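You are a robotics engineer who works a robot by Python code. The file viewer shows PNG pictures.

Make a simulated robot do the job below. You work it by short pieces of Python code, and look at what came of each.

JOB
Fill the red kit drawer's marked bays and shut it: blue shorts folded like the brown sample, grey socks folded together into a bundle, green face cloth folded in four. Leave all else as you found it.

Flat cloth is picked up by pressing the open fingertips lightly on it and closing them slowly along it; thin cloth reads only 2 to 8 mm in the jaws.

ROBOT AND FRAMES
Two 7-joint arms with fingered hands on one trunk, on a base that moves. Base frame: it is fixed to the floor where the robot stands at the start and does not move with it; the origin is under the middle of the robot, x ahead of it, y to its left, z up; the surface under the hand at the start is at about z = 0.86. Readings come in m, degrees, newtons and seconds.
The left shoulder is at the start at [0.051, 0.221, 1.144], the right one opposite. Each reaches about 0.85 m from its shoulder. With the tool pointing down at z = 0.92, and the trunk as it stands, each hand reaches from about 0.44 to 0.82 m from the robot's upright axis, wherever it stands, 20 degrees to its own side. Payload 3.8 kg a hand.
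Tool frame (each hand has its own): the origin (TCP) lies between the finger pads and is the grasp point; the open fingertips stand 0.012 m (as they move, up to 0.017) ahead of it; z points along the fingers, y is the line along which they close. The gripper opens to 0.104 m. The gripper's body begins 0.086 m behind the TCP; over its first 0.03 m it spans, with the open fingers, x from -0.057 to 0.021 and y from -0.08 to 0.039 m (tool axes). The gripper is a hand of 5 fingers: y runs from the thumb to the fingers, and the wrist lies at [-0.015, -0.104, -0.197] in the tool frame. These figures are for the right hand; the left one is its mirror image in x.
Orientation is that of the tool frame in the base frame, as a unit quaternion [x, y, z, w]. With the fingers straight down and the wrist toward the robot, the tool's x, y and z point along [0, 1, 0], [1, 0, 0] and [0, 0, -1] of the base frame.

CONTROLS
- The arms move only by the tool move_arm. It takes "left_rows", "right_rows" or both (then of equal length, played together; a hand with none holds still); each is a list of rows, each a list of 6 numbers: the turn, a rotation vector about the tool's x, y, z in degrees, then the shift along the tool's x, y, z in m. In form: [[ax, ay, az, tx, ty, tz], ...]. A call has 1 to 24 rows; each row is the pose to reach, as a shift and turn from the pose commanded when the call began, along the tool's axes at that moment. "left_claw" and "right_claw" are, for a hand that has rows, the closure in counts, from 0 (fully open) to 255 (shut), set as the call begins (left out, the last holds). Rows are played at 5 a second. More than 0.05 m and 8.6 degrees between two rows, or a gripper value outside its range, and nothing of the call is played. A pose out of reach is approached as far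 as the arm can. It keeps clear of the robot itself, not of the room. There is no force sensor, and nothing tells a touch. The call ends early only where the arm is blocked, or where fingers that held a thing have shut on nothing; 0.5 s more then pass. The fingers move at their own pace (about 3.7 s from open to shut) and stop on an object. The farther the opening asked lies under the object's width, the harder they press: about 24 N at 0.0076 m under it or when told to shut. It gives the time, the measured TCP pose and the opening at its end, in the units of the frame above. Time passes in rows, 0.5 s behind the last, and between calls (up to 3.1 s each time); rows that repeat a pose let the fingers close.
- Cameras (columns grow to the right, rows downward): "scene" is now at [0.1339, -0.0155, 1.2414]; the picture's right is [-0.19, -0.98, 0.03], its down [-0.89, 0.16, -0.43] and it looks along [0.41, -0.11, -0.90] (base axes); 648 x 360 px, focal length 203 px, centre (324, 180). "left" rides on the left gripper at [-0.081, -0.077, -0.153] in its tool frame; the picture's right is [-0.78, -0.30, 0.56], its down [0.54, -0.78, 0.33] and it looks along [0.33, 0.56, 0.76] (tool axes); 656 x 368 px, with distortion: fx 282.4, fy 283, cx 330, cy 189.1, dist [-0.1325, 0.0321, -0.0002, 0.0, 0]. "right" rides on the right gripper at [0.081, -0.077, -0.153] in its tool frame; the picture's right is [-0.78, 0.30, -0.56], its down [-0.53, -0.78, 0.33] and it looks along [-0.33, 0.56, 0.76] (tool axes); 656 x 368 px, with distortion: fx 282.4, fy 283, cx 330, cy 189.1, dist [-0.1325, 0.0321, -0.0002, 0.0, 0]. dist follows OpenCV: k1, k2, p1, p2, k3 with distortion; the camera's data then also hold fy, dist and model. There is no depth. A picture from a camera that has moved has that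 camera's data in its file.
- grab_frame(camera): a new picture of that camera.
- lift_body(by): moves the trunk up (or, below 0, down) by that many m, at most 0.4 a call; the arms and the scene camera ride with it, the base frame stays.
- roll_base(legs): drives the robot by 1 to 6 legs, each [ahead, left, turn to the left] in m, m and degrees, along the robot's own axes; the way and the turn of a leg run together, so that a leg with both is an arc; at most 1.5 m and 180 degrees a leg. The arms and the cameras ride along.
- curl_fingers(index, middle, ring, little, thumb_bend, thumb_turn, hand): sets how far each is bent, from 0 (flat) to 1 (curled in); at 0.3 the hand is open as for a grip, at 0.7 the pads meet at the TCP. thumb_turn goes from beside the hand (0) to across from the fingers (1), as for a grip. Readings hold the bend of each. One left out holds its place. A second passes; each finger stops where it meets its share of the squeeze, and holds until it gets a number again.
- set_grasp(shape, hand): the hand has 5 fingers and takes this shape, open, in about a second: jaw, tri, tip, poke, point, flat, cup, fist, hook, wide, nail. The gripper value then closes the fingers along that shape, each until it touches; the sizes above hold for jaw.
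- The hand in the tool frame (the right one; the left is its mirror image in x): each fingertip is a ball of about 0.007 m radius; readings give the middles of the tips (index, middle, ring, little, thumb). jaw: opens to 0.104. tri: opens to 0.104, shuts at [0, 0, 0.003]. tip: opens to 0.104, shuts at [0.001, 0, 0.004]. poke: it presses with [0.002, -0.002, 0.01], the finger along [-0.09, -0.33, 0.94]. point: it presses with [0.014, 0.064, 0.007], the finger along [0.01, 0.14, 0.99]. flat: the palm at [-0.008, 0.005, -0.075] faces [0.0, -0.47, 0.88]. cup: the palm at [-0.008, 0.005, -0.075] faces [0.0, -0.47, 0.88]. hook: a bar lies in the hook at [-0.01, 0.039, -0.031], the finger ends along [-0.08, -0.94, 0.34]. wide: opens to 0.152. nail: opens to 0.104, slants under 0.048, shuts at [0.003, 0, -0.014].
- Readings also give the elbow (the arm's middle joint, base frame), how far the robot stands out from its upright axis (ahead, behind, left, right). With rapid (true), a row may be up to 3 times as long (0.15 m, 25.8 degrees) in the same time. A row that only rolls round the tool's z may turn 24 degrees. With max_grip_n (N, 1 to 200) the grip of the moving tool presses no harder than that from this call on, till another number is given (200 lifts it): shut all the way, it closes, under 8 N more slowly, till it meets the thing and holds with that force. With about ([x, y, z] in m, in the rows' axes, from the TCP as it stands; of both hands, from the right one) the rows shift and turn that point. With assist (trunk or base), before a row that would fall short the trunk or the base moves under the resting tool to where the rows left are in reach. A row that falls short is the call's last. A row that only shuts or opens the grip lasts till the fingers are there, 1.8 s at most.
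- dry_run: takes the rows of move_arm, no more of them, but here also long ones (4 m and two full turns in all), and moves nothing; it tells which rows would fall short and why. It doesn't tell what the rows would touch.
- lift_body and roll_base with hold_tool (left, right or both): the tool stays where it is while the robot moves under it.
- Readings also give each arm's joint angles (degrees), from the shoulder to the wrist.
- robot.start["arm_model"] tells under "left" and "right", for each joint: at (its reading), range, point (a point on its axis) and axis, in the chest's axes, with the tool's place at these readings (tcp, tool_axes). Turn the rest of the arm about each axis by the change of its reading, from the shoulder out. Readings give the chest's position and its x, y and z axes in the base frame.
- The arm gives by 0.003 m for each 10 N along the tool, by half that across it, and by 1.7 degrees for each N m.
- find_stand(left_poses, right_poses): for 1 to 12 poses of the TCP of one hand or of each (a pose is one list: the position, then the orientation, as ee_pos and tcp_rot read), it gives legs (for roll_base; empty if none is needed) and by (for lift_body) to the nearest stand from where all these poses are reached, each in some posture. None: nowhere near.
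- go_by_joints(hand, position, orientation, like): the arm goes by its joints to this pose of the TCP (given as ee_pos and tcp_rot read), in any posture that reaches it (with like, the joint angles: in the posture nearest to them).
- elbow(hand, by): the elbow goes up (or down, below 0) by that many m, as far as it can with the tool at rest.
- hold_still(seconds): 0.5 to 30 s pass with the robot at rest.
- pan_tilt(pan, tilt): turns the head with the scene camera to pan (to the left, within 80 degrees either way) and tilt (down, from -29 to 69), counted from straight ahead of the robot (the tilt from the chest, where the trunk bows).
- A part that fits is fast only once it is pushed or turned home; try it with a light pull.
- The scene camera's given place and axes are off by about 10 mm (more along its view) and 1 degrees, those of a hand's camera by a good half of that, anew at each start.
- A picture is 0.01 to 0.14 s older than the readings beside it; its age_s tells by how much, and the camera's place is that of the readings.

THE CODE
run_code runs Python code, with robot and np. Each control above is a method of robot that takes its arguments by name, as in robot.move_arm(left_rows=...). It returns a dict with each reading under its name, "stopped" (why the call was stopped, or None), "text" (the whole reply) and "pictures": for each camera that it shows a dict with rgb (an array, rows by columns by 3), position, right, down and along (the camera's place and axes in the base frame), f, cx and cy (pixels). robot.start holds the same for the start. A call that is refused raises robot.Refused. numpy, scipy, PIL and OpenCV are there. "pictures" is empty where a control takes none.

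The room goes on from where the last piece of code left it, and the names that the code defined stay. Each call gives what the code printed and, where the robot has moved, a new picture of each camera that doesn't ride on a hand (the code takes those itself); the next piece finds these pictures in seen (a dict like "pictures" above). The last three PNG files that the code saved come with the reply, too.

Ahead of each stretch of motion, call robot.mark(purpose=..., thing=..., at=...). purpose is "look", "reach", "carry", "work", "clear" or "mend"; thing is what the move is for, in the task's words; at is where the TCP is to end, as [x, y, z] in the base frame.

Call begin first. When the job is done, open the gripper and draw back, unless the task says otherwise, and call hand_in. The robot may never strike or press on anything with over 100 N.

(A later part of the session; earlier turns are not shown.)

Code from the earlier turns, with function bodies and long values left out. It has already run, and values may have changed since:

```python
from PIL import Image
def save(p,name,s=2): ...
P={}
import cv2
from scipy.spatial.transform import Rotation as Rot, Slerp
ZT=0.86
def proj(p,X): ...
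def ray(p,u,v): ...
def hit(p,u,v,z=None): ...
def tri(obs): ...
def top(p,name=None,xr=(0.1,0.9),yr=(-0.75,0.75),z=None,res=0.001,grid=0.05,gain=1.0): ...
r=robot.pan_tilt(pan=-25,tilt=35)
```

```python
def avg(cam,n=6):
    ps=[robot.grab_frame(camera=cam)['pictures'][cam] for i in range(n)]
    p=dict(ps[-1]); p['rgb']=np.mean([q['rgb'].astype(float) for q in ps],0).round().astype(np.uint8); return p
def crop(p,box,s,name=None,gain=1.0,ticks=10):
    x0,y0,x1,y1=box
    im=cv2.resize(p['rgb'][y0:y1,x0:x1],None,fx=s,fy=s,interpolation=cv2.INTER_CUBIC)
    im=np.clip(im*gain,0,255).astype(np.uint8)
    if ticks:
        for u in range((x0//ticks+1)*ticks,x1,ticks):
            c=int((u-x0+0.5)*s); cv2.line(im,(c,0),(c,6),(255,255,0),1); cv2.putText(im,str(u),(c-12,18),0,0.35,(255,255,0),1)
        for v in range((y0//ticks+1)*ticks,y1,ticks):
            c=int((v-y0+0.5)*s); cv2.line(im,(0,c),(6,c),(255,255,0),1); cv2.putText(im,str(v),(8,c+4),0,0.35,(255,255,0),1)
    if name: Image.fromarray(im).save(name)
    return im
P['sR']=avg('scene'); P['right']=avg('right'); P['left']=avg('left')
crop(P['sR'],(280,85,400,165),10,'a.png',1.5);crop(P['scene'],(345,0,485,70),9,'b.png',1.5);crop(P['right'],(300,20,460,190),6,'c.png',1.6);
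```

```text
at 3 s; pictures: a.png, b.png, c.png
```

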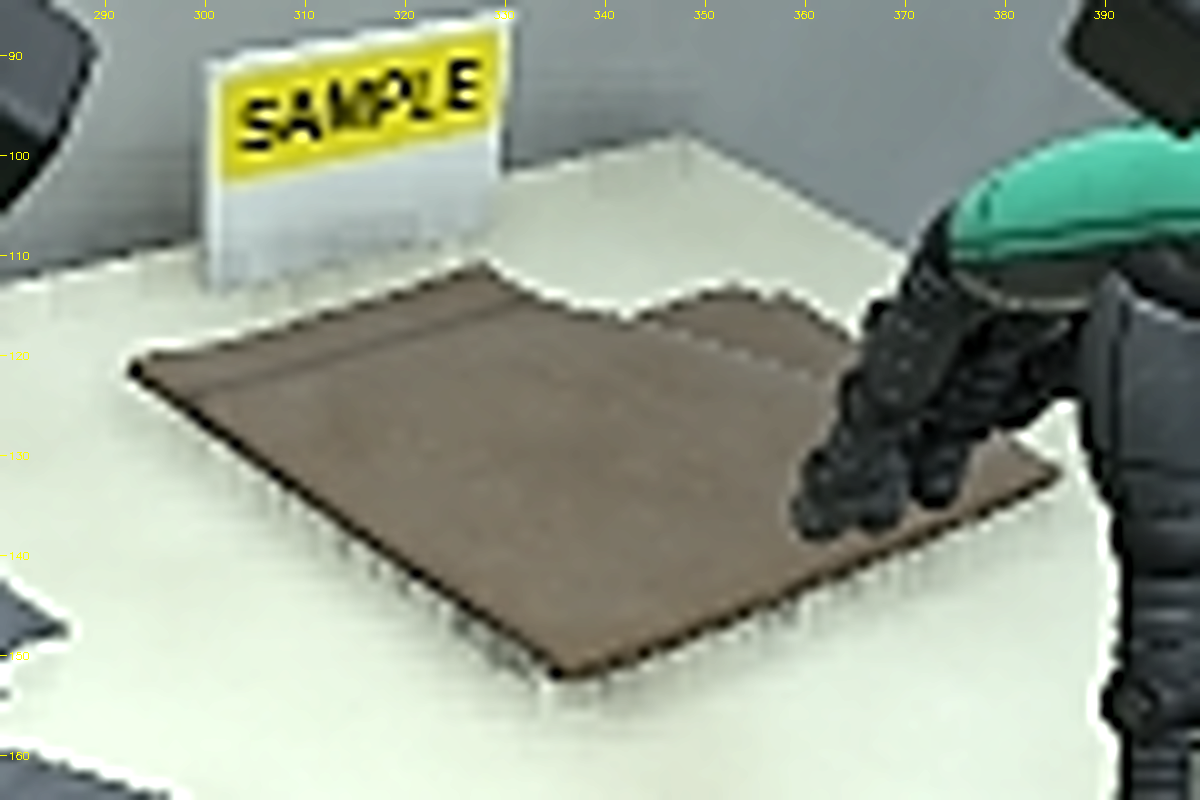

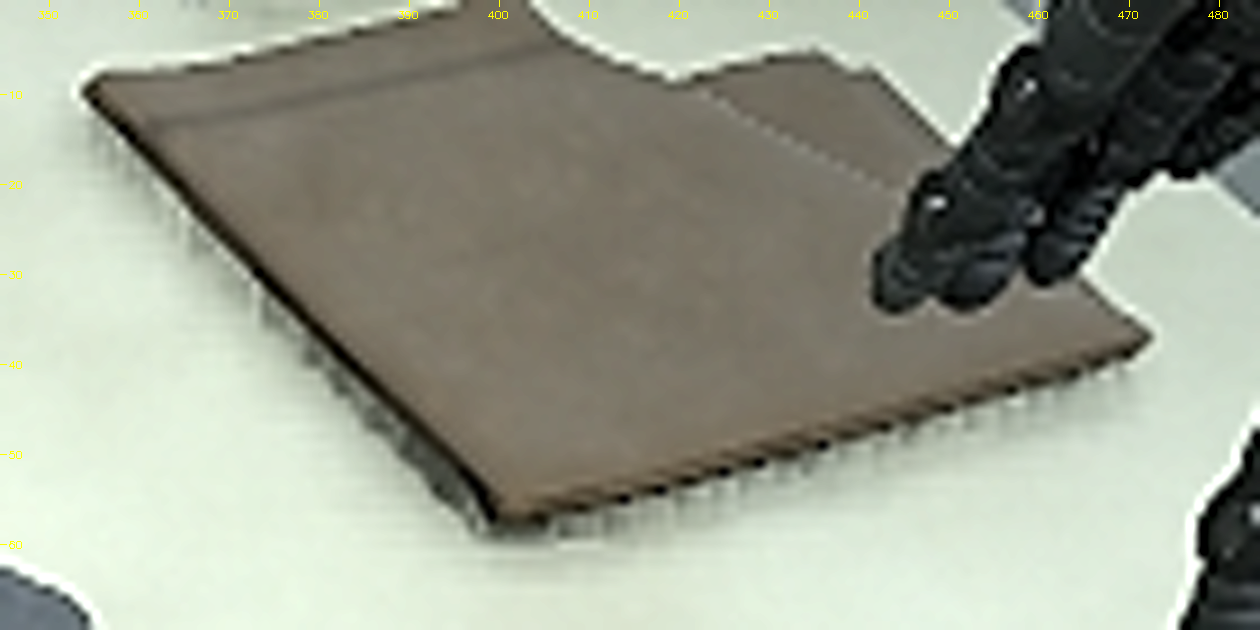

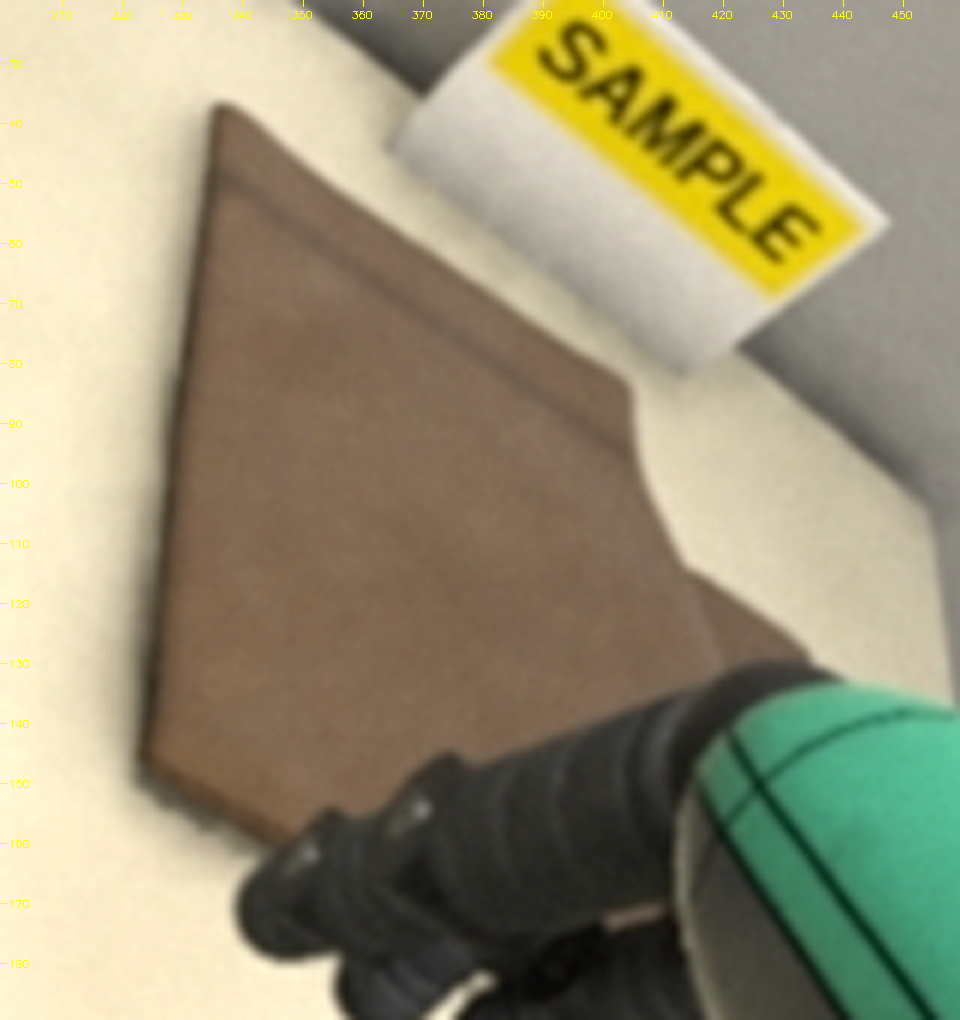

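```python
from scipy.optimize import least_squares
OBS={ # 2x pixel coordinates
'scene':dict(gFL=(443,255),gFR=(672,196),gNR=(779,398),gNL=(497,506),n1=(431,109),n2=(441,144),nt1=(724,156),nt2=(708,175),f1=(420,46),f2=(428,76),ft1=(685,88),ft2=(669,102),w=(243,135),ho=(399,455),hi=(13,594),tc=(1197,241)),
'sL':dict(gFL=(801,400),gFR=(1103,503),gNL=(701,650),n1=(865,287),n2=(856,318),nt1=(1230,508),nt2=(1183,513),f1=(885,241),f2=(878,264),ft1=(1195,395),ft2=(1158,399),w=(726,249),ho=(666,527),hi=(463,426)),
'sR':dict(gFL=(324,494),gFR=(573,390),gNR=(710,579),n1=(325,343),n2=(331,376),nt1=(617,346),nt2=(604,365),f1=(318,289),f2=(325,313),ft1=(573,295),ft2=(561,309),w=(89,401),tc=(989,358),tf=(696,197)),
'left':dict(gFL=(604,690),gFR=(1007,366),nt1=(1088,181),nt2=(1071,258),ft1=(897,67),ft2=(880,121)),
'right':dict(gFR=(258,227),nt1=(455,248),nt2=(378,250),ft1=(531,107),ft2=(474,101),tf=(911,208))}
S0=robot.start
def tip(st,h,i): return np.array(st[h+'_ee_pos'])+Rot.from_quat(st[h+'_tcp_rot']).apply(st[h+'_fingertips'][i])
KN=[('scene',tip(S0,'left',4),(572,157)),('scene',tip(S0,'right',4),(960,147)),('sL',tip(S0,'left',4),(1020,415)),('sR',tip(S0,'left',4),(463,384)),('sR',tip(S0,'right',4),(791,328))]
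def corr(p,c):
    M=np.stack([p['right'],p['down'],p['along']],1); M2=M@Rot.from_rotvec(c[:3]).as_matrix()
    q=dict(p); q['right'],q['down'],q['along']=M2.T; q['position']=p['position']+M@c[3:6]; return q
camof=lambda k:k if k in('left','right') else 'scene'
names=sorted({n for o in OBS.values() for n in o})
x0=[0]*18+[0.86]
for n in names:
    k=[k for k in OBS if n in OBS[k]][0]; x0+=list(hit(P[k],*(np.array(OBS[k][n])/2))[:2])
def res(x):
    C=dict(scene=x[:6],left=x[6:12],right=x[12:18]); z=x[18]; out=[]
    for k,o in OBS.items():
        q=corr(P[k],C[camof(k)])
        for n,uv in o.items():
            i=names.index(n); X=[x[19+2*i],x[20+2*i],z+(0 if n in('tc','tf') else 0.003)]
            out+=list((proj(q,X)-(np.array(uv)+.5)/2)/0.6)
    for k,X,uv in KN: out+=list((proj(corr(P[k],C['scene']),X)-(np.array(uv)+.5)/2)/2.0)
    out+=list(x[:3]/0.012)+list(x[3:6]/0.008)
    for j in (6,12): out+=list(x[j:j+3]/0.008)+list(x[j+3:j+6]/0.005)
    out.append((z-0.86)/0.01)
    return np.array(out)
s=least_squares(res,np.array(x0,float)); x=s.x
np.set_printoptions(precision=4,suppress=True,linewidth=160)
print(s.cost,len(s.fun)); print(x[:18].reshape(3,6),x[18], np.sqrt(np.diag(np.linalg.inv(s.jac.T@s.jac)))[:19])
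for i,n in enumerate(names): print(n,x[19+2*i:21+2*i])
print(s.fun.round(1))
```

```text
25.353701818695065 141
[[-0.0062  0.0147 -0.0158  0.001  -0.0035  0.0008]
 [-0.0026 -0.0039  0.0069 -0.0026  0.0059  0.0047]
 [-0.0028 -0.008  -0.0003 -0.0046  0.0005  0.0085]] 0.8675912920447556 [0.0018 0.0019 0.0013 0.0008 0.0012 0.001  0.0046 0.0065 0.0034 0.0024 0.0026 0.0024 0.005  0.005  0.0052 0.0031 0.0023 0.0032 0.0036]
f1 [0.8665 0.1735]
f2 [0.7927 0.1592]
ft1 [ 0.7261 -0.2045]
ft2 [ 0.695  -0.1731]
gFL [0.4652 0.1344]
gFR [ 0.5183 -0.1386]
gNL [0.1885 0.0858]
gNR [ 0.2413 -0.1867]
hi [0.1907 0.4374]
ho [0.2475 0.1679]
n1 [0.7195 0.1534]
n2 [0.646  0.1398]
nt1 [ 0.5785 -0.2247]
nt2 [ 0.5477 -0.1927]
tc [ 0.3517 -0.7939]
tf [ 1.0734 -0.6496]
w [0.693  0.3805]
[-0.4  0.3  0.  -0.3 -0.1 -0.5 -0.6  0.6  0.3 -0.3 -0.2  0.6  1.4  0.1  0.1 -0.2  0.2  0.1  0.5 -0.2  0.9 -0.3  0.6  0.6 -0.2  0.4 -0.4  0.   0.1  0.2  0.8
  0.6 -0.2 -0.1 -0.5 -0.6  0.8 -0.1 -0.5  0.2 -1.  -1.2  1.3  0.2 -0.2  0.1 -0.5 -0.5 -0.2 -0.6  0.6 -0.2 -1.2  0.2  0.8  1.3  0.4  0.2  0.1 -0.2  0.7  0.7
 -0.8 -1.   0.2  0.4  0.1 -0.   1.3 -0.1 -1.1  0.4 -1.1 -0.2  0.4  0.1 -0.1  0.6  0.1  0.3 -0.6  0.  -0.5 -0.9 -1.3 -0.3  0.1 -0.6 -0.3 -0.4  0.5  0.3 -0.6
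 -0.3  0.3  0.4 -0.6  0.   0.5  0.   0.3  0.4 -1.2 -0.3  0.6 -0.  -0.6  0.1  0.9 -0.4 -0.3  0.2 -0.5 -0.7 -0.7  0.2 -0.6 -1.  -0.3 -0.4 -0.5  0.6 -0.5  1.2
 -1.3  0.1 -0.4  0.1 -0.3 -0.5  0.9 -0.5  1.2  0.9 -0.3 -1.  -0.  -0.9  0.1  1.7  0.8]
at 3 s; pictures: none, as the robot has not moved
```

```python
CAL=dict(scene=x[:6].copy(),left=x[6:12].copy(),right=x[12:18].copy()); ZT=0.866
TH=np.radians(11.3); RT=Rot.from_euler('z',TH); RTm=RT.as_matrix()
def B(t): return np.asarray(t,float)@RTm.T   # table -> base
def T(b): return np.asarray(b,float)@RTm     # base -> table
def fix(p,cam):
    q=corr(p,CAL[cam])
    for k in('position','right','down','along'): q[k]=T(q[k])
    q['cx']=q['cx']-0.5; q['cy']=q['cy']-0.5; q['raw']=p; q['cam']=cam
    return q
def pic(cam,n=3): return fix(avg(cam,n),cam)
Q={k:fix(P[k],camof(k)) for k in P}
top(Q['scene'],'t1.png',xr=(0.1,1.0),yr=(-0.9,0.7),z=ZT+0.002)
top(Q['sL'],'t2.png',xr=(0.1,1.0),yr=(-0.4,1.1),z=ZT+0.002)
top(Q['sR'],'t3.png',xr=(0.1,1.0),yr=(-0.9,0.4),z=ZT+0.002)
# sample corners, triangulated
for nm,a,b,c in [('waistL',(293,120.5),(354.5,8.5),(335.5,37)),('nearL',(335.5,151),(400,55.5),(324.5,145)),('waistR',(327.5,110.5),None,(404,83)),('notch',(342,116),(420,8),(413.5,114))]:
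    o=[(Q['sR'],*a),(Q['right'],*c)]+([(Q['scene'],*b)] if b else [])
    print(nm,tri(o))
# handle
print(tri([(Q['scene'],861/2,424/2),(Q['sR'],802/2,582/2)]),tri([(Q['scene'],960/2,381/2),(Q['sR'],871/2,513/2)]))
```

```text
waistL (array([ 0.81  , -0.4472,  0.8813]), [np.float64(0.0021368891691281623), np.float64(0.001840625508915593), np.float64(0.0015539575989600696)])
nearL (array([ 0.5543, -0.4639,  0.8849]), [np.float64(0.001236550326401754), np.float64(0.0012321435374561195), np.float64(0.0009223286395608242)])
waistR (array([ 0.8078, -0.6207,  0.8898]), [np.float64(0.0015080723553670412), np.float64(0.001508072355366755)])
notch (array([ 0.7405, -0.6505,  0.887 ]), [np.float64(0.0023823171760596795), np.float64(0.002605524386412613), np.float64(0.0009128039497059993)])
(array([ 0.1495, -0.3506,  0.7835]), [np.float64(0.0008908477705074422), np.float64(0.0008908477705074161)]) (array([ 0.1493, -0.473 ,  0.8135]), [np.float64(0.00028586525760449264), np.float64(0.0002858652576044868)])
at 3 s; pictures: t1.png, t2.png, t3.png
```

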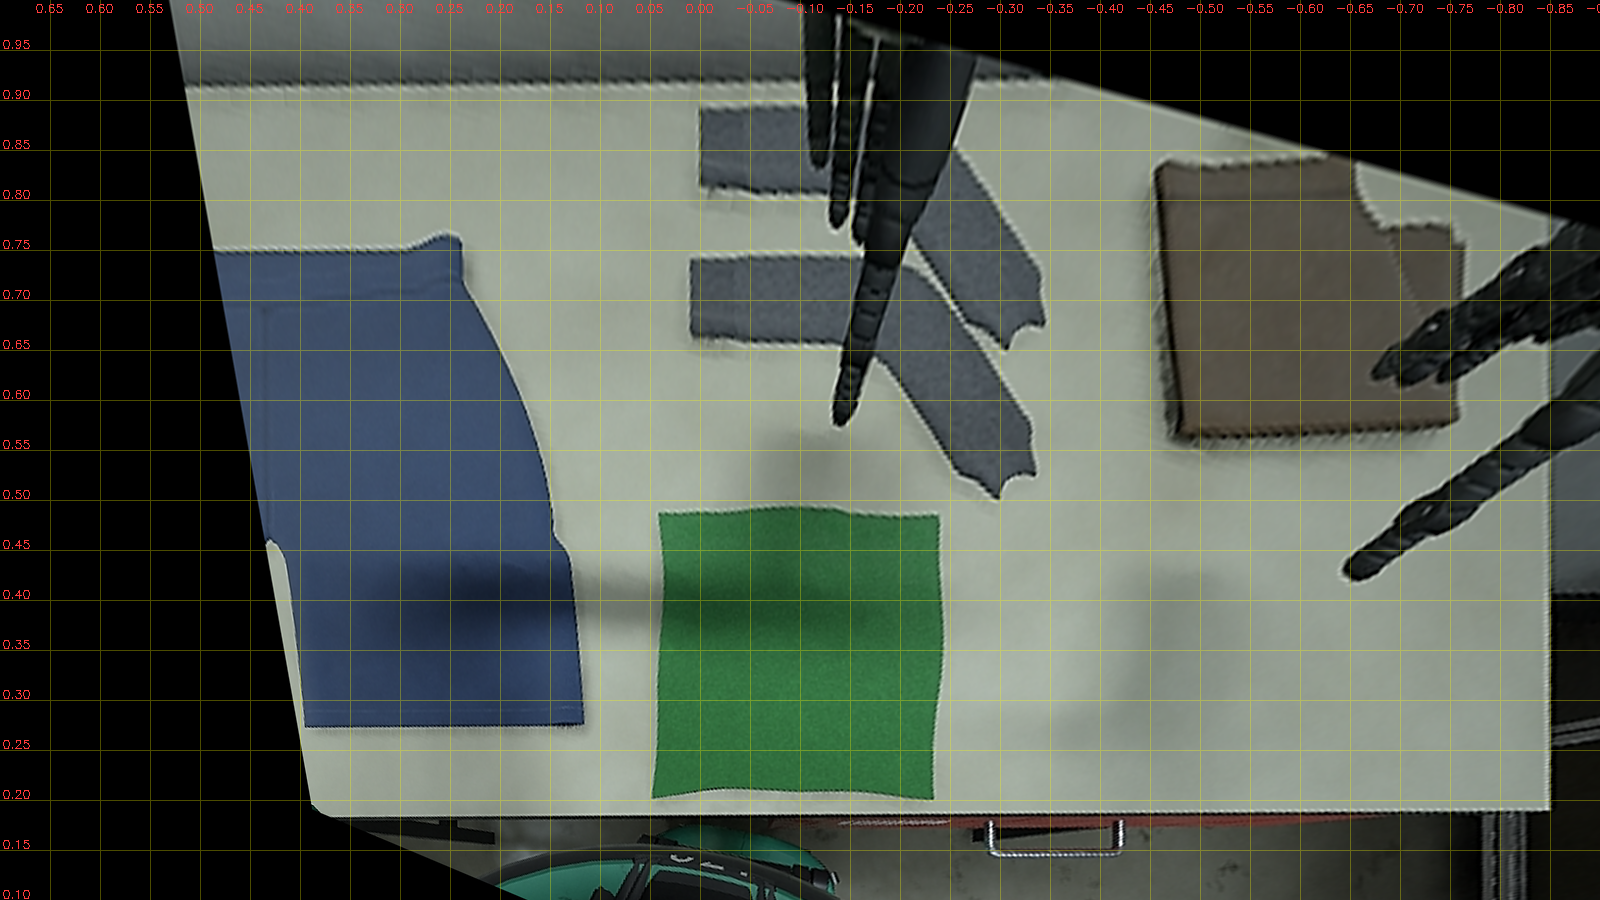

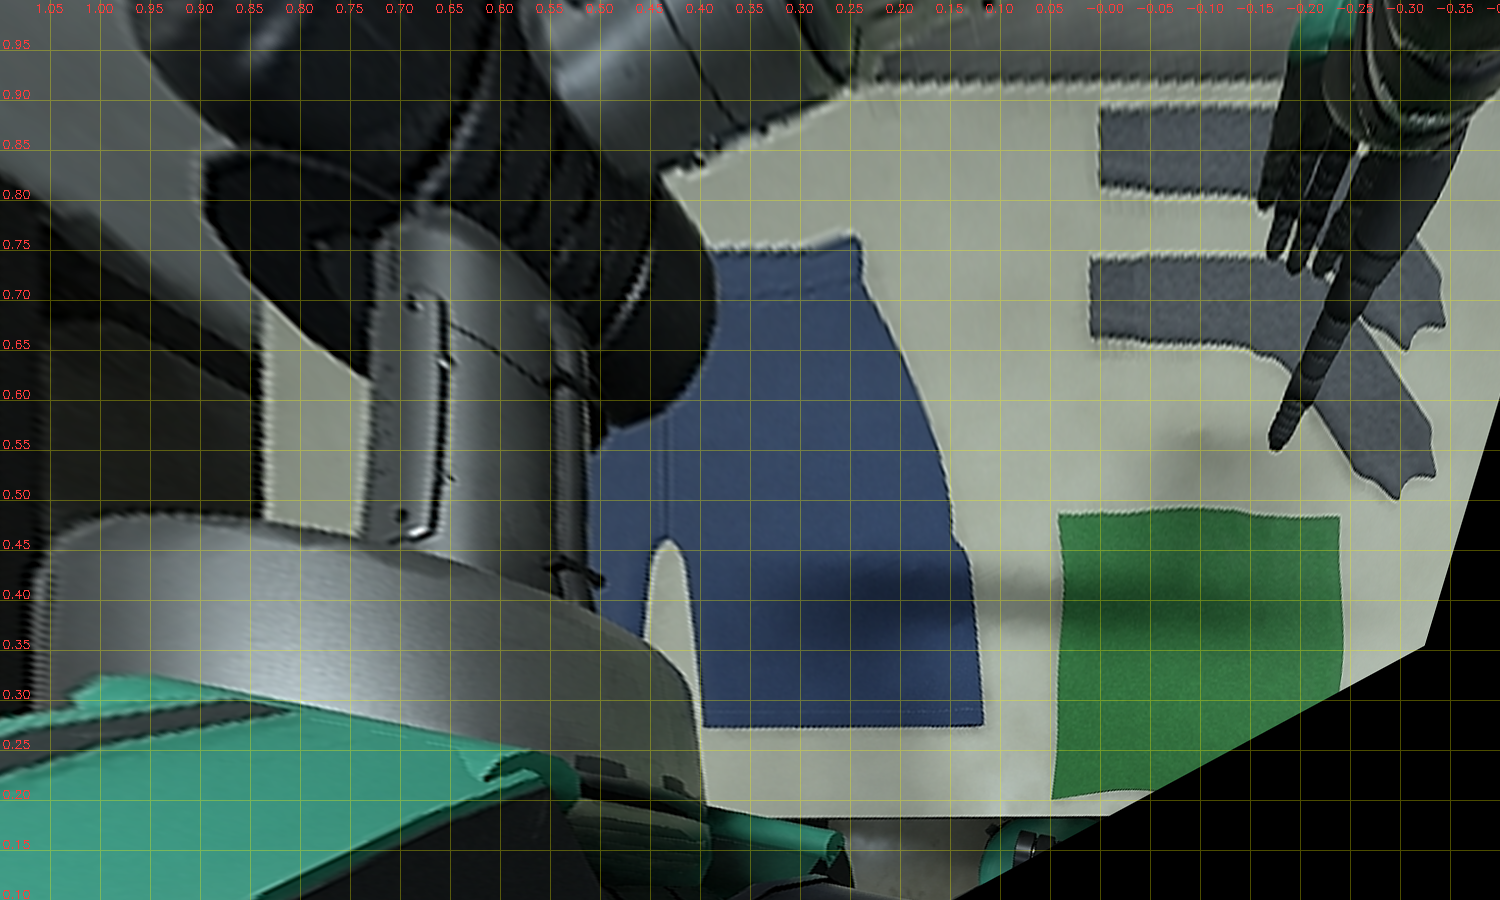

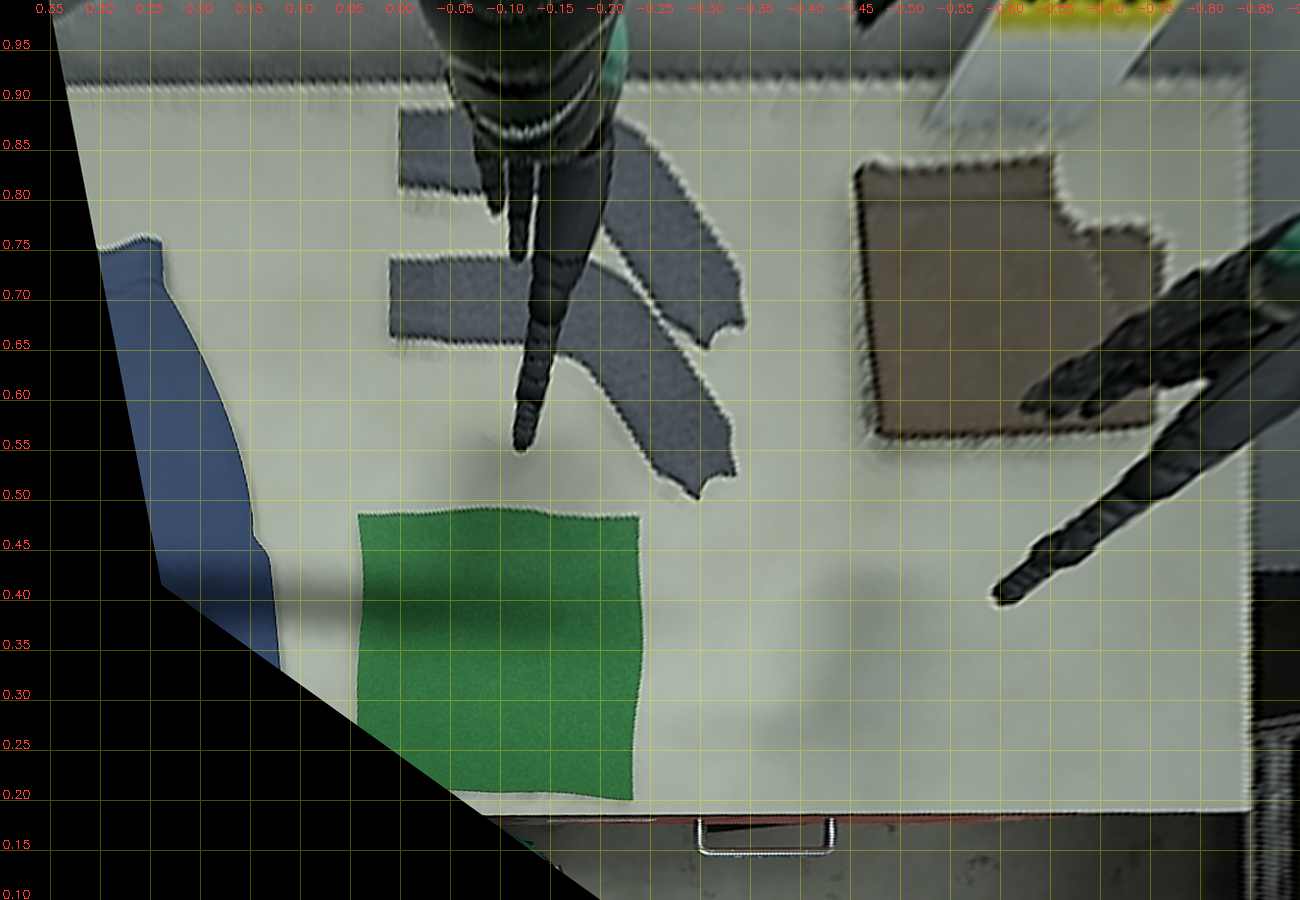

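```python
import time
AM=robot.start['arm_model']
def rodr(a,t):
    K=np.array([[0,-a[2],a[1]],[a[2],0,-a[0]],[-a[1],a[0],0]]); return np.eye(3)+np.sin(t)*K+(1-np.cos(t))*K@K
MM={h:dict(at=np.radians(AM[h]['at']),lo=np.radians(np.array(AM[h]['range'])[:,0]),hi=np.radians(np.array(AM[h]['range'])[:,1]),pt=np.array(AM[h]['point']),ax=np.array(AM[h]['axis'])/np.linalg.norm(AM[h]['axis'],axis=1)[:,None],tcp=np.array(AM[h]['tcp']),R=Rot.from_matrix(np.array(AM[h]['tool_axes']).T).as_matrix()) for h in AM}
def fk(h,q):
    m=MM[h];R=np.eye(3);t=np.zeros(3);pts=[];axs=[]
    for i in range(7):
        pts.append(R@m['pt'][i]+t);axs.append(R@m['ax'][i])
        Ri=rodr(m['ax'][i],q[i]-m['at'][i]); t=t+R@(m['pt'][i]-Ri@m['pt'][i]); R=R@Ri
    return R@m['tcp']+t,R@m['R'],np.array(pts),np.array(axs)
def chest(stand,dz=0,pitch=8.3,x=0.009):
    u,v,hd=stand; Rz=Rot.from_euler('z',hd,degrees=True).as_matrix()
    return np.array([u,v,1.1494+dz])+Rz@np.array([x,0.0035,0]), Rz@Rot.from_euler('y',-pitch,degrees=True).as_matrix()
def ik(h,p,R,ch,q0,it=60,mar=3):
    m=MM[h]; pc=ch[1].T@(np.asarray(p)-ch[0]); Rc=ch[1].T@R.as_matrix(); q=np.array(q0,float)
    lo=m['lo']+np.radians(mar);hi=m['hi']-np.radians(mar)
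    for k in range(it):
        t,Rm,pts,axs=fk(h,q)
        e=np.r_[pc-t,0.3*Rot.from_matrix(Rc@Rm.T).as_rotvec()]
        if np.linalg.norm(e)<2e-4: break
        J=np.r_[np.cross(axs,t-pts).T,0.3*axs.T]
        w=np.ones(7)
        for _ in range(2):
            Jw=J*w; dq=w*(Jw.T@np.linalg.solve(Jw@Jw.T+4e-4*np.eye(6),e))
            w=np.where(((q<=lo+1e-6)&(dq<0))|((q>=hi-1e-6)&(dq>0)),0,w)
        dq*=min(1,0.35/max(1e-9,abs(dq).max())); q=np.clip(q+dq,lo,hi)
    return q,np.linalg.norm(e),pts@ch[1].T+ch[0]
RD=Rot.from_matrix(np.array([[0,1,0],[1,0,0],[0,0,-1.]]).T)
def ori(yaw=0,pitch=0,roll=0):
    # yaw: direction thumb->fingers from table u; pitch>0: fingers lean away from the wrist; roll>0: fingers lean to the left of that
    return Rot.from_euler('z',yaw,degrees=True)*Rot.from_euler('y',-pitch,degrees=True)*Rot.from_euler('x',roll,degrees=True)*RD
QL=np.radians(S0['left_joint angles']);QR=np.radians(S0['right_joint angles'])
seeds={'left':[QL,np.radians([60,50,-40,80,0,-70,30]),QR*np.array([1,1,1,1,1,1,1])],'right':[QR,QL,np.radians([60,50,-40,80,0,-70,30])]}
def best(h,p,R,ch):
    o=[ik(h,p,R,ch,s) for s in seeds[h]]; return min(o,key=lambda a:round(a[1],3))
ch=chest((0.0023,-0.0041,-11.4))
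print(ch, T(S0['chest position']))
print(np.degrees(ik('left',T(S0['left_ee_pos']),RT.inv()*Rot.from_quat(S0['left_tcp_rot']),ch,QL)[0]))
for yaw in (0,-15,-30):
  for pit in (0,10):
    q,e,_=best('left',[0.85,-0.035,0.878],ori(yaw,pit),ch); print('L cuff',yaw,pit,round(e,4),np.degrees(q).round())
for yaw in (30,0,-30,-54):
    q,e,_=best('right',[0.705,-0.295,0.878],ori(yaw),ch); print('R toe',yaw,round(e,4),np.degrees(q).round())
def pose7(p,R): return list(B(p))+list((RT*R).as_quat())
r=robot.find_stand(left_poses=[pose7([0.85,-0.035,0.878],ori(0))],right_poses=[pose7([0.705,-0.295,0.878],ori(-40))]); print(r['text'])
r=robot.find_stand(left_poses=[pose7([0.85,-0.035,0.878],ori(-15))]); print(r['text'])
r=robot.find_stand(left_poses=[pose7([0.83,-0.035,0.878],ori(-15))]); print(r['text'])
```

```text
(array([ 0.0118, -0.0024,  1.1494]), array([[ 0.97  ,  0.1977, -0.1415],
       [-0.1956,  0.9803,  0.0285],
       [ 0.1444,  0.    ,  0.9895]])) [ 0.0118 -0.0025  1.1494]
[ 80.3022  24.4009 -81.1961 108.1379  54.2158 -92.9941  80.6237]
L cuff 0 0 0.0667 [ 65.   2. -50.  25.  25. -55.  35.]
L cuff 0 10 0.0425 [ 65.   2. -58.  25.  23. -46.  43.]
L cuff -15 0 0.0682 [ 66.   5. -58.  25.  44. -50.  17.]
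L cuff -15 10 0.0445 [ 68.   7. -79.  25.  58. -36.  24.]
L cuff -30 0 0.0773 [ 66.   7. -60.  25.  59. -48.  -5.]
L cuff -30 10 0.0573 [ 70.   1. -86.   7. 103. -33. -23.]
R toe 30 0.0099 [ 73.   6. -75.  11. 100. -55. -47.]
R toe 0 0.0 [ 72.  17. -83.  38.  73. -49.  13.]
R toe -30 0.0002 [ 72.  11. -85.  37.  52. -60.  54.]
R toe -54 0.006 [ 74.  -6. -85.  11.  48. -66.  69.]
legs: None
by: None
legs: [[0.0, 0.075, 0.0], [0.0, 0.0, -60.0]]
by: 0.0
legs: [[0.0, 0.075, 0.0], [0.0, 0.0, -60.0]]
by: 0.0
at 3 s; pictures: scene
```

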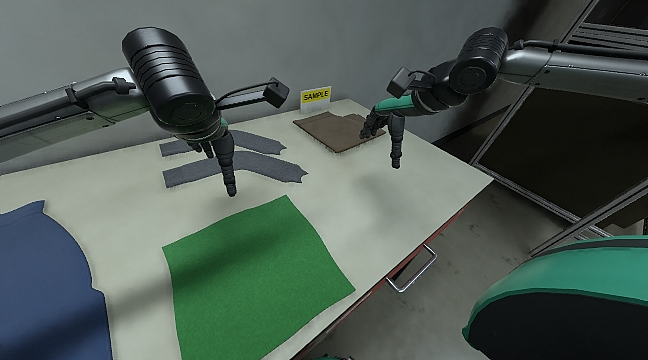

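```python
def chest(stand,dz=0,pitch=8.3,x=0.009):
    u,v,hd=stand; Rz=Rot.from_euler('z',hd,degrees=True).as_matrix()
    return np.array([u,v,1.1494+dz])+Rz@np.array([x,0.0035,0]), Rz@Rot.from_euler('y',pitch,degrees=True).as_matrix()
ch=chest((0.0023,-0.0041,-11.4))
print(np.degrees(ik('left',T(S0['left_ee_pos']),RT.inv()*Rot.from_quat(S0['left_tcp_rot']),ch,QL)[0]))
def maxreach(h,v,R,ch,z=0.878):
    lo,hi=0.55,1.0
    for i in range(8):
        m=(lo+hi)/2
        if best(h,[m,v,z],R,ch)[1]<0.0008: lo=m
        else: hi=m
    return lo
for st in [(0.0023,-0.0041,-11.4),(0,-0.15,-11.4),(0,-0.15,-20),(0,-0.15,-26)]:
    ch=chest(st); print(st)
    print(' L',[(y,r,round(maxreach('left',-0.035,ori(y,0,r),ch),3)) for y,r in [(0,0),(-15,0),(-30,15),(-40,30)]])
    print(' R',[(y,r,round(maxreach('right',-0.30,ori(y,0,r),ch),3)) for y,r in [(-40,0),(-20,0),(0,0),(30,0),(35,-15),(35,-30)]])
for h in ('left',):
  for u in (0.76,0.78,0.8):
    r=robot.find_stand(left_poses=[pose7([u,-0.035,0.878],ori(-15))]); print(u,r['text'])
top(Q['left'],'t1.png',xr=(0.45,0.95),yr=(-0.4,0.1),z=ZT+0.003,res=0.0005)
top(Q['sL'],'t2.png',xr=(0.45,0.95),yr=(-0.4,0.1),z=ZT+0.003,res=0.0005)
top(Q['right'],'t3.png',xr=(0.45,0.95),yr=(-0.4,0.1),z=ZT+0.003,res=0.0005);
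```

```text
[ 93.0031  23.2332 -75.4486 107.796   51.6873 -97.128   77.5911]
(0.0023, -0.0041, -11.4)
 L [(0, 0, 0.775), (-15, 0, 0.777), (-30, 15, 0.78), (-40, 30, 0.798)]
 R [(-40, 0, 0.715), (-20, 0, 0.728), (0, 0, 0.724), (30, 0, 0.692), (35, -15, 0.724), (35, -30, 0.756)]
(0, -0.15, -11.4)
 L [(0, 0, 0.81), (-15, 0, 0.805), (-30, 15, 0.815), (-40, 30, 0.837)]
 R [(-40, 0, 0.699), (-20, 0, 0.719), (0, 0, 0.726), (30, 0, 0.706), (35, -15, 0.728), (35, -30, 0.75)]
(0, -0.15, -20)
 L [(0, 0, 0.842), (-15, 0, 0.837), (-30, 15, 0.847), (-40, 30, 0.868)]
 R [(-40, 0, 0.664), (-20, 0, 0.685), (0, 0, 0.692), (30, 0, 0.673), (35, -15, 0.694), (35, -30, 0.717)]
(0, -0.15, -26)
 L [(0, 0, 0.863), (-15, 0, 0.858), (-30, 15, 0.868), (-40, 30, 0.891)]
 R [(-40, 0, 0.633), (-20, 0, 0.659), (0, 0, 0.668), (30, 0, 0.65), (35, -15, 0.671), (35, -30, 0.691)]
0.76 legs: [[0.0, 0.0, -30.0]]
by: 0.0
0.78 legs: [[0.0, 0.0, -30.0]]
by: 0.0
0.8 legs: [[0.0, 0.075, 0.0], [0.0, 0.0, -60.0]]
by: 0.0
at 3 s; pictures: scene, t1.png, t2.png, t3.png
```

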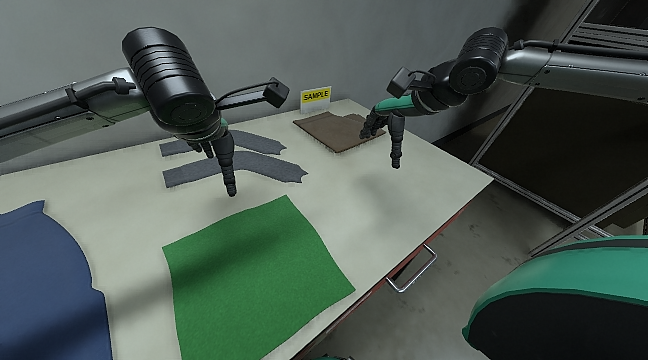

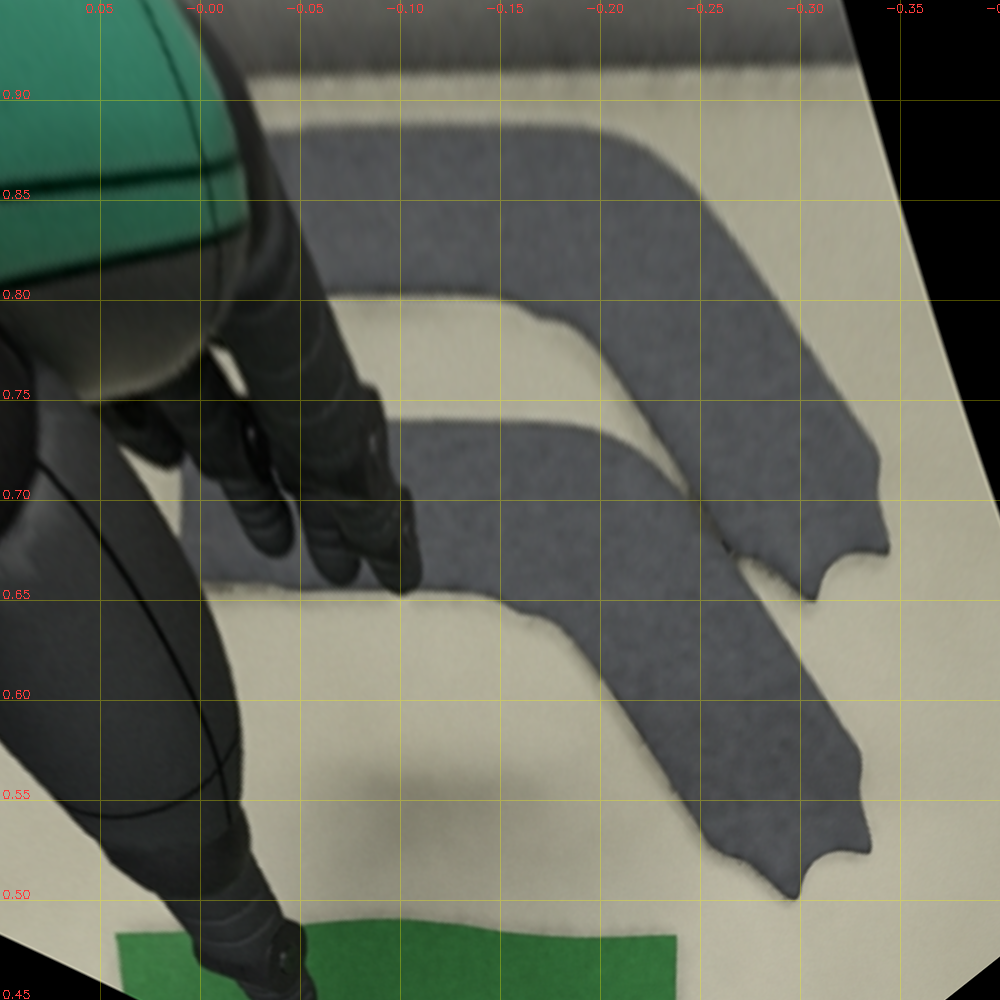

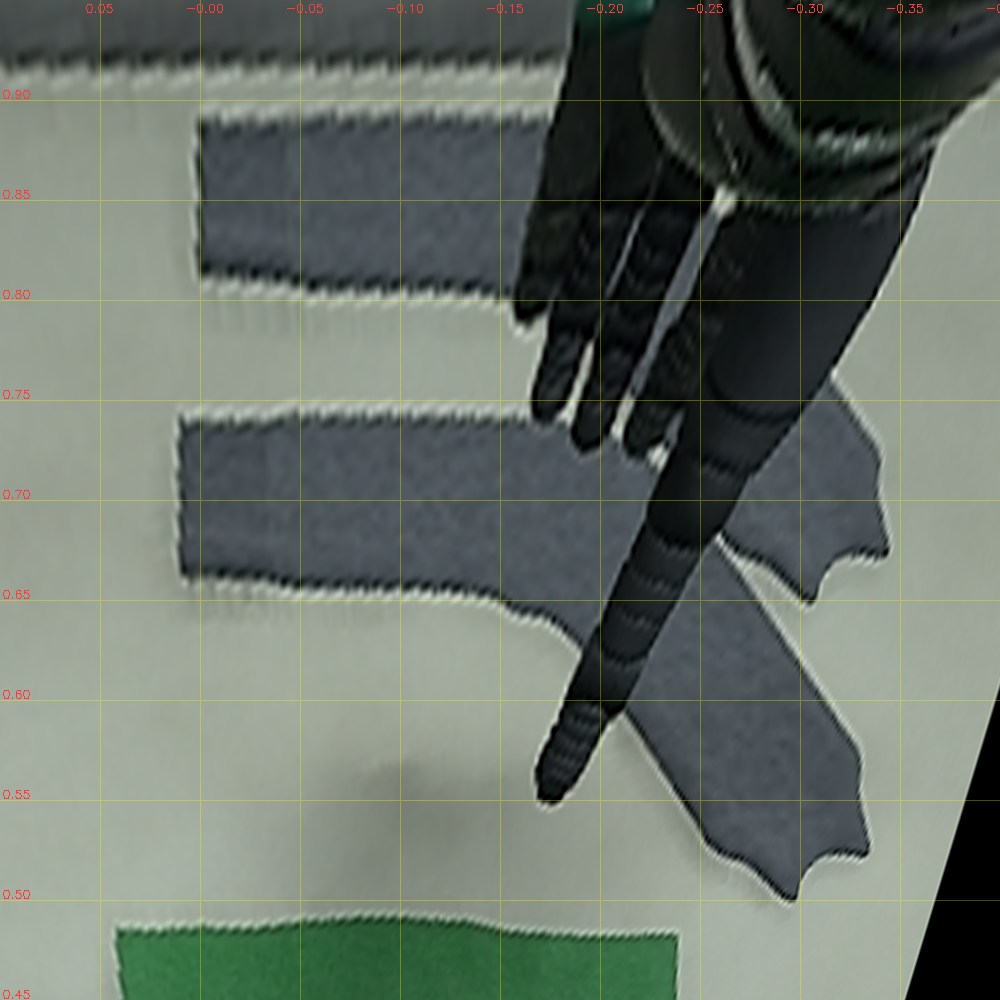

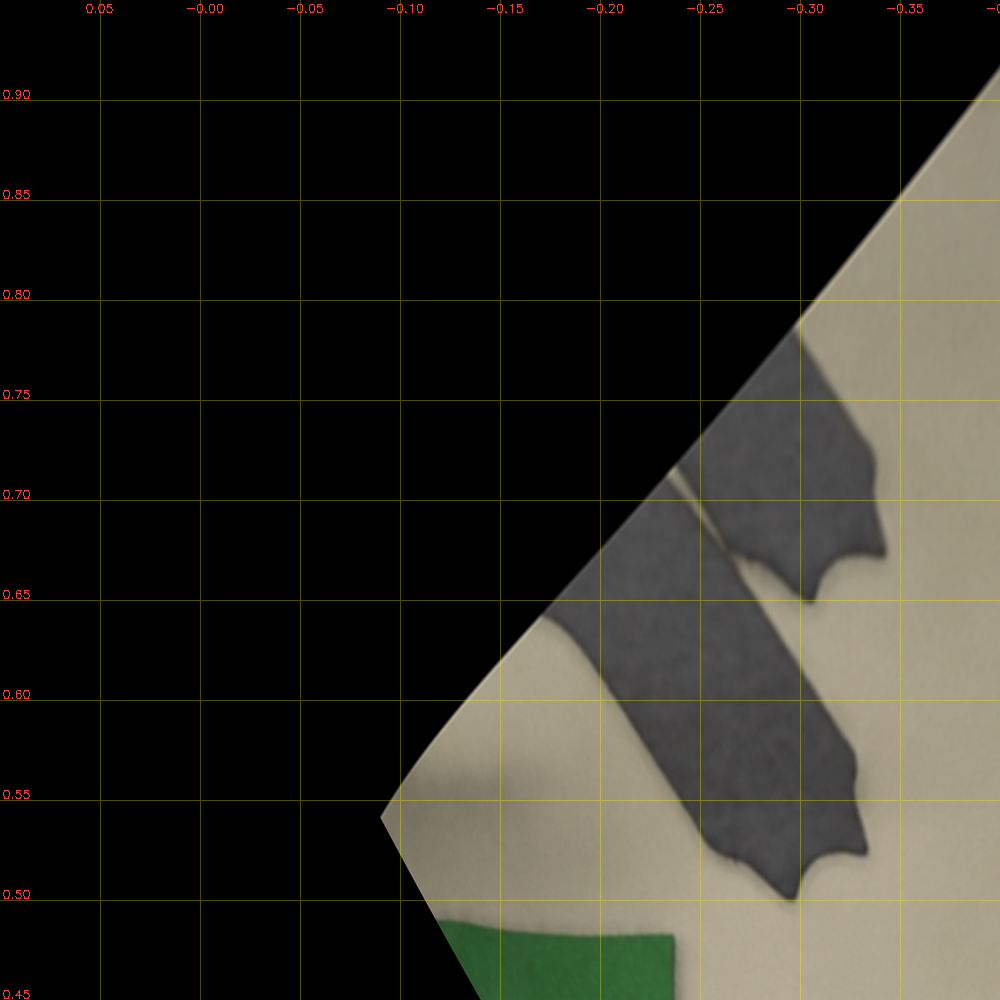

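```python
def legs2stand(legs,st):
    u,v,hd=st
    for a,l,t in legs:
        c,s=np.cos(np.radians(hd)),np.sin(np.radians(hd)); u+=a*c-l*s; v+=a*s+l*c; hd+=t
    return np.round([u,v,hd],3)
st0=(0.0023,-0.0041,-11.4)
for vv in (-0.1,0.4):
  for u in (0.66,0.69,0.72,0.75,0.78):
    r=robot.find_stand(left_poses=[pose7([u,vv+0.22,0.878],ori(0))],right_poses=[pose7([u,vv-0.22,0.878],ori(0))]); print(vv,u,r['legs'],r['by'],legs2stand(r['legs'],st0) if r['legs'] is not None else None)
for u in (0.85,0.88,0.9,0.92,0.95):
    r=robot.find_stand(left_poses=[pose7([u,-0.035,0.878],ori(0))]); print(u,r['legs'],r['by'],legs2stand(r['legs'],st0) if r['legs'] is not None else None)
for u in (0.0,-0.2,-0.4):
    r=robot.find_stand(left_poses=[pose7([u,-0.2,0.9],ori(0))],right_poses=[pose7([u,-0.6,0.9],ori(0))]); print(u,r['legs'],r['by'],legs2stand(r['legs'],st0) if r['legs'] is not None else None)
```

```text
-0.1 0.66 [] -0.2 [  0.002  -0.004 -11.4  ]
-0.1 0.69 [[0.0, 0.0, 15.0]] -0.1 [ 0.002 -0.004  3.6  ]
-0.1 0.72 [] -0.2 [  0.002  -0.004 -11.4  ]
-0.1 0.75 [] -0.2 [  0.002  -0.004 -11.4  ]
-0.1 0.78 [[0.075, -0.225, 0.0], [0.0, 0.0, 15.0]] -0.1 [ 0.031 -0.239  3.6  ]
0.4 0.66 [[0.0, 0.375, 0.0]] 0.0 [  0.076   0.364 -11.4  ]
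0.4 0.69 [[0.0, 0.375, 0.0], [0.0, 0.0, 15.0]] 0.0 [0.076 0.364 3.6  ]
0.4 0.72 [[0.0, 0.45, 0.0], [0.0, 0.0, 15.0]] 0.0 [0.091 0.437 3.6  ]
0.4 0.75 [[0.0, 0.45, 0.0], [0.0, 0.0, 15.0]] 0.0 [0.091 0.437 3.6  ]
0.4 0.78 [[0.0, 0.45, 0.0], [0.0, 0.0, 15.0]] 0.0 [0.091 0.437 3.6  ]
0.85 [[0.0, 0.075, 0.0], [0.0, 0.0, -60.0]] 0.0 [  0.017   0.069 -71.4  ]
0.88 [[0.0, 0.075, 0.0], [0.0, 0.0, -60.0]] 0.0 [  0.017   0.069 -71.4  ]
0.9 [[0.0, 0.075, 0.0], [0.0, 0.0, -60.0]] 0.0 [  0.017   0.069 -71.4  ]
0.92 [[0.0, 0.075, 0.0], [0.0, 0.0, -60.0]] 0.0 [  0.017   0.069 -71.4  ]
0.95 None None None
0.0 [[0.0, 0.0, 15.0]] 0.2 [ 0.002 -0.004  3.6  ]
-0.2 [[0.0, -0.075, 0.0]] 0.0 [ -0.013  -0.078 -11.4  ]
-0.4 [[-0.15, -0.225, 0.0]] 0.0 [ -0.189  -0.195 -11.4  ]
at 3 s; pictures: scene
```

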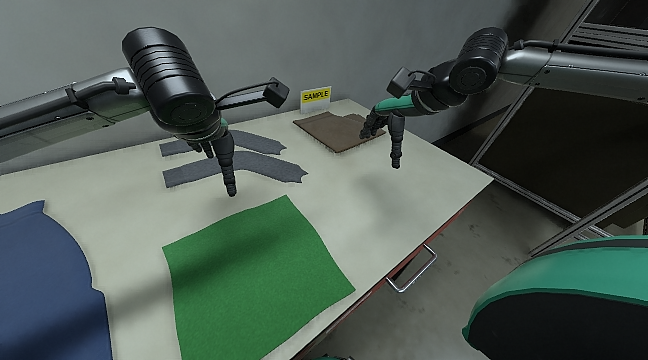

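```python
for ul,ur,yl,yr in [(0.845,0.70,0,0),(0.83,0.69,0,0),(0.82,0.69,0,0),(0.81,0.69,0,0),(0.83,0.67,0,0),(0.86,0.62,0,0),(0.8,0.75,0,0),(0.8,0.8,0,0)]:
    r=robot.find_stand(left_poses=[pose7([ul,-0.035,0.878],ori(yl))],right_poses=[pose7([ur,-0.30,0.878],ori(yr))]); print(ul,ur,r['legs'],r['by'],legs2stand(r['legs'],st0) if r['legs'] is not None else None)
for vv in (-0.3,-0.1,0.1,0.3,0.5):
  for u in (0.8,0.83,0.86):
    r=robot.find_stand(left_poses=[pose7([u,vv+0.22,0.878],ori(0))],right_poses=[pose7([u,vv-0.22,0.878],ori(0))]); print(vv,u,r['legs'],r['by'],legs2stand(r['legs'],st0) if r['legs'] is not None else None)
```

```text
0.845 0.7 None None None
0.83 0.69 None None None
0.82 0.69 None None None
0.81 0.69 [] -0.2 [  0.002  -0.004 -11.4  ]
0.83 0.67 None None None
0.86 0.62 None None None
0.8 0.75 [[0.075, -0.225, 0.0], [0.0, 0.0, 15.0]] -0.1 [ 0.031 -0.239  3.6  ]
0.8 0.8 [[0.075, -0.225, 0.0], [0.0, 0.0, 15.0]] -0.1 [ 0.031 -0.239  3.6  ]
-0.3 0.8 None None None
-0.3 0.83 None None None
-0.3 0.86 None None None
-0.1 0.8 None None None
-0.1 0.83 None None None
-0.1 0.86 None None None
0.1 0.8 None None None
0.1 0.83 None None None
0.1 0.86 None None None
0.3 0.8 [[0.0, 0.45, 0.0], [0.0, 0.0, 15.0]] 0.0 [0.091 0.437 3.6  ]
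0.3 0.83 None None None
0.3 0.86 None None None
0.5 0.8 [[0.0, 0.45, 0.0], [0.0, 0.0, 15.0]] 0.0 [0.091 0.437 3.6  ]
0.5 0.83 None None None
0.5 0.86 None None None
at 3 s; pictures: scene
```

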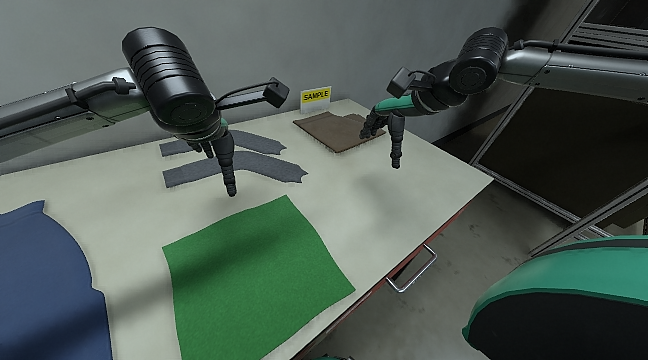

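```python
ST=dict(robot.start); CMD={}
def meas(h,st=None):
    st=st or ST; return T(st[h+'_ee_pos']), RT.inv()*Rot.from_quat(st[h+'_tcp_rot'])
def sync(*hs):
    for h in (hs or('left','right')): CMD[h]=meas(h)
def stand():
    x,y,hd=ST['robot x, y, heading']; t=T([x,y,0]); return (t[0],t[1],hd-np.degrees(TH))
def chestnow(): return T(ST['chest position']), RTm.T@np.array(ST['chest axes']).T
def tips(h):
    p,R=meas(h); return p+R.apply(ST[h+'_fingertips'])
def ypr(R):
    e=(R*RD.inv()).as_euler('ZYX',degrees=True); return np.round([e[0],-e[1],e[2]],1)
def show(r=None):
    if r is not None and r.get('stopped'): print('STOPPED:',r['stopped'])
    for h in('left','right'):
        p,R=meas(h); print(h,p,ypr(R),'err',(p-CMD[h][0]).round(4),'w',ST[h+'_width'],'q',ST[h+'_joint angles'])
    print('stand',np.round(stand(),3),'chest',chestnow()[0],'t',ST['time'])
def upd(r):
    ST.update({k:v for k,v in r.items() if k!='pictures'}); return r
def mark(purpose,thing,at): robot.mark(purpose=purpose,thing=thing,at=[float(a) for a in B(at)])
def leg_to(a,b):
    th=np.radians(b[2]-a[2]); c,s=np.cos(np.radians(a[2])),np.sin(np.radians(a[2]))
    d=np.array([[c,s],[-s,c]])@(np.array(b[:2])-np.array(a[:2]))
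    if abs(th)>1e-6: d=np.linalg.solve(np.array([[np.sin(th),-(1-np.cos(th))],[1-np.cos(th),np.sin(th)]])/th,d)
    return [float(d[0]),float(d[1]),float(b[2]-a[2])]
def drive(*tg,hold=None):
    a=stand();legs=[]
    for b in tg: legs.append(leg_to(a,b)); a=b
    kw=dict(hold_tool=hold) if hold else {}
    r=upd(robot.roll_base(legs=legs,**kw)); sync(); show(r); return r
def after_drive(h,b):
    a=stand(); p=meas(h)[0]-np.array([a[0],a[1],0]); return Rot.from_euler('z',b[2]-a[2],degrees=True).apply(p)+np.array([b[0],b[1],0])
sync()
tg=(0.012,-0.15,-17)
mark('reach','grey socks',after_drive('left',tg))
r=drive(tg)
print(r['text'])
```

```text
STOPPED: stopped in leg 1: the robot was blocked; the commanded pose is now the measured one
left [ 0.4854 -0.2416  1.004 ] [-14.4   0.2  -0.2] err [0. 0. 0.] w 0.1037 q [93.0, 23.2, -75.3, 107.8, 51.8, -97.1, 77.5]
right [ 0.3478 -0.5322  1.0259] [-14.9   0.6  -0.1] err [0. 0. 0.] w 0.1037 q [32.5, 109.0, -16.0, 129.2, 86.1, -55.4, 39.9]
stand [  0.006  -0.095 -14.7  ] chest [ 0.0191 -0.0978  1.1493] t 10.4
time: 10.4
left_ee_pos: [0.5233, -0.1418, 1.004]
left_tcp_rot: [0.726, 0.688, 0.0, 0.003]
left_width: 0.1037
left_shape: jaw
left_bend: [0.3, 0.3, 0.3, 0.3, 0.3, 0.97]
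left_fingertips: [[-0.006, 0.0578, 0.003], [0.0116, 0.0593, 0.0036], [0.0278, 0.0606, 0.0], [0.043, 0.0571, -0.0187], [0.0, -0.0587, 0.0015]]
left_joint angles: [93.0, 23.2, -75.3, 107.8, 51.8, -97.1, 77.5]
left_elbow: [0.3751, 0.197, 1.125]
right_ee_pos: [0.4453, -0.4537, 1.0259]
right_tcp_rot: [0.729, 0.685, 0.003, 0.004]
right_width: 0.1037
right_shape: jaw
right_bend: [0.3, 0.3, 0.3, 0.3, 0.3, 0.97]
right_fingertips: [[0.0056, 0.0583, 0.0027], [-0.0119, 0.0586, 0.0036], [-0.0274, 0.0594, -0.0001], [-0.0427, 0.0572, -0.0197], [0.0005, -0.0589, 0.0028]]
right_joint angles: [32.5, 109.0, -16.0, 129.2, 86.1, -55.4, 39.9]
right_elbow: [0.0359, -0.5929, 1.2349]
trunk travel left (down, up): [-0.222, 0.234]
robot x, y, heading: [0.0243, -0.0922, -3.4]
stands out: [0.57, 0.34, 0.37, 0.58]
chest position: [0.0379, -0.0922, 1.1493]
chest axes: [[0.9875, -0.0615, -0.1449], [0.0621, 0.9981, 0.0001], [0.1447, -0.0091, 0.9894]]
head pan, tilt: [-25.0, 35.1]
stopped in leg 1: the robot was blocked; the commanded pose is now the measured one
at 10 s; pictures: scene
```

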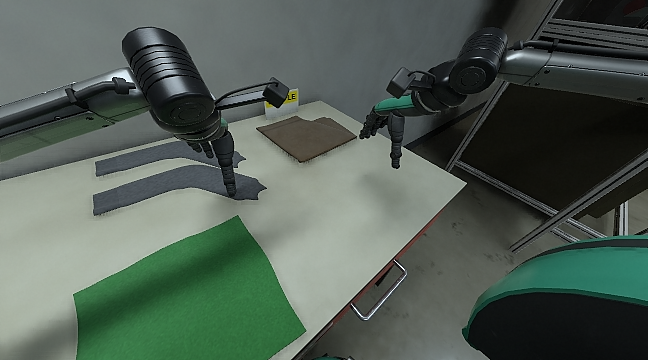

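```python
Q['s2']=pic('scene'); Q['l2']=pic('left'); Q['r2']=pic('right')
top(Q['s2'],'t1.png',xr=(0.1,1.0),yr=(-0.9,0.4),z=ZT+0.002)
mark('look','red kit drawer',meas('right')[0])
upd(robot.pan_tilt(pan=-5,tilt=62))
Q['s3']=pic('scene'); save(Q['s3'],'a.png'); save(Q['r2'],'b.png')
```

```text
at 12 s; pictures: scene, t1.png, a.png, b.png
```

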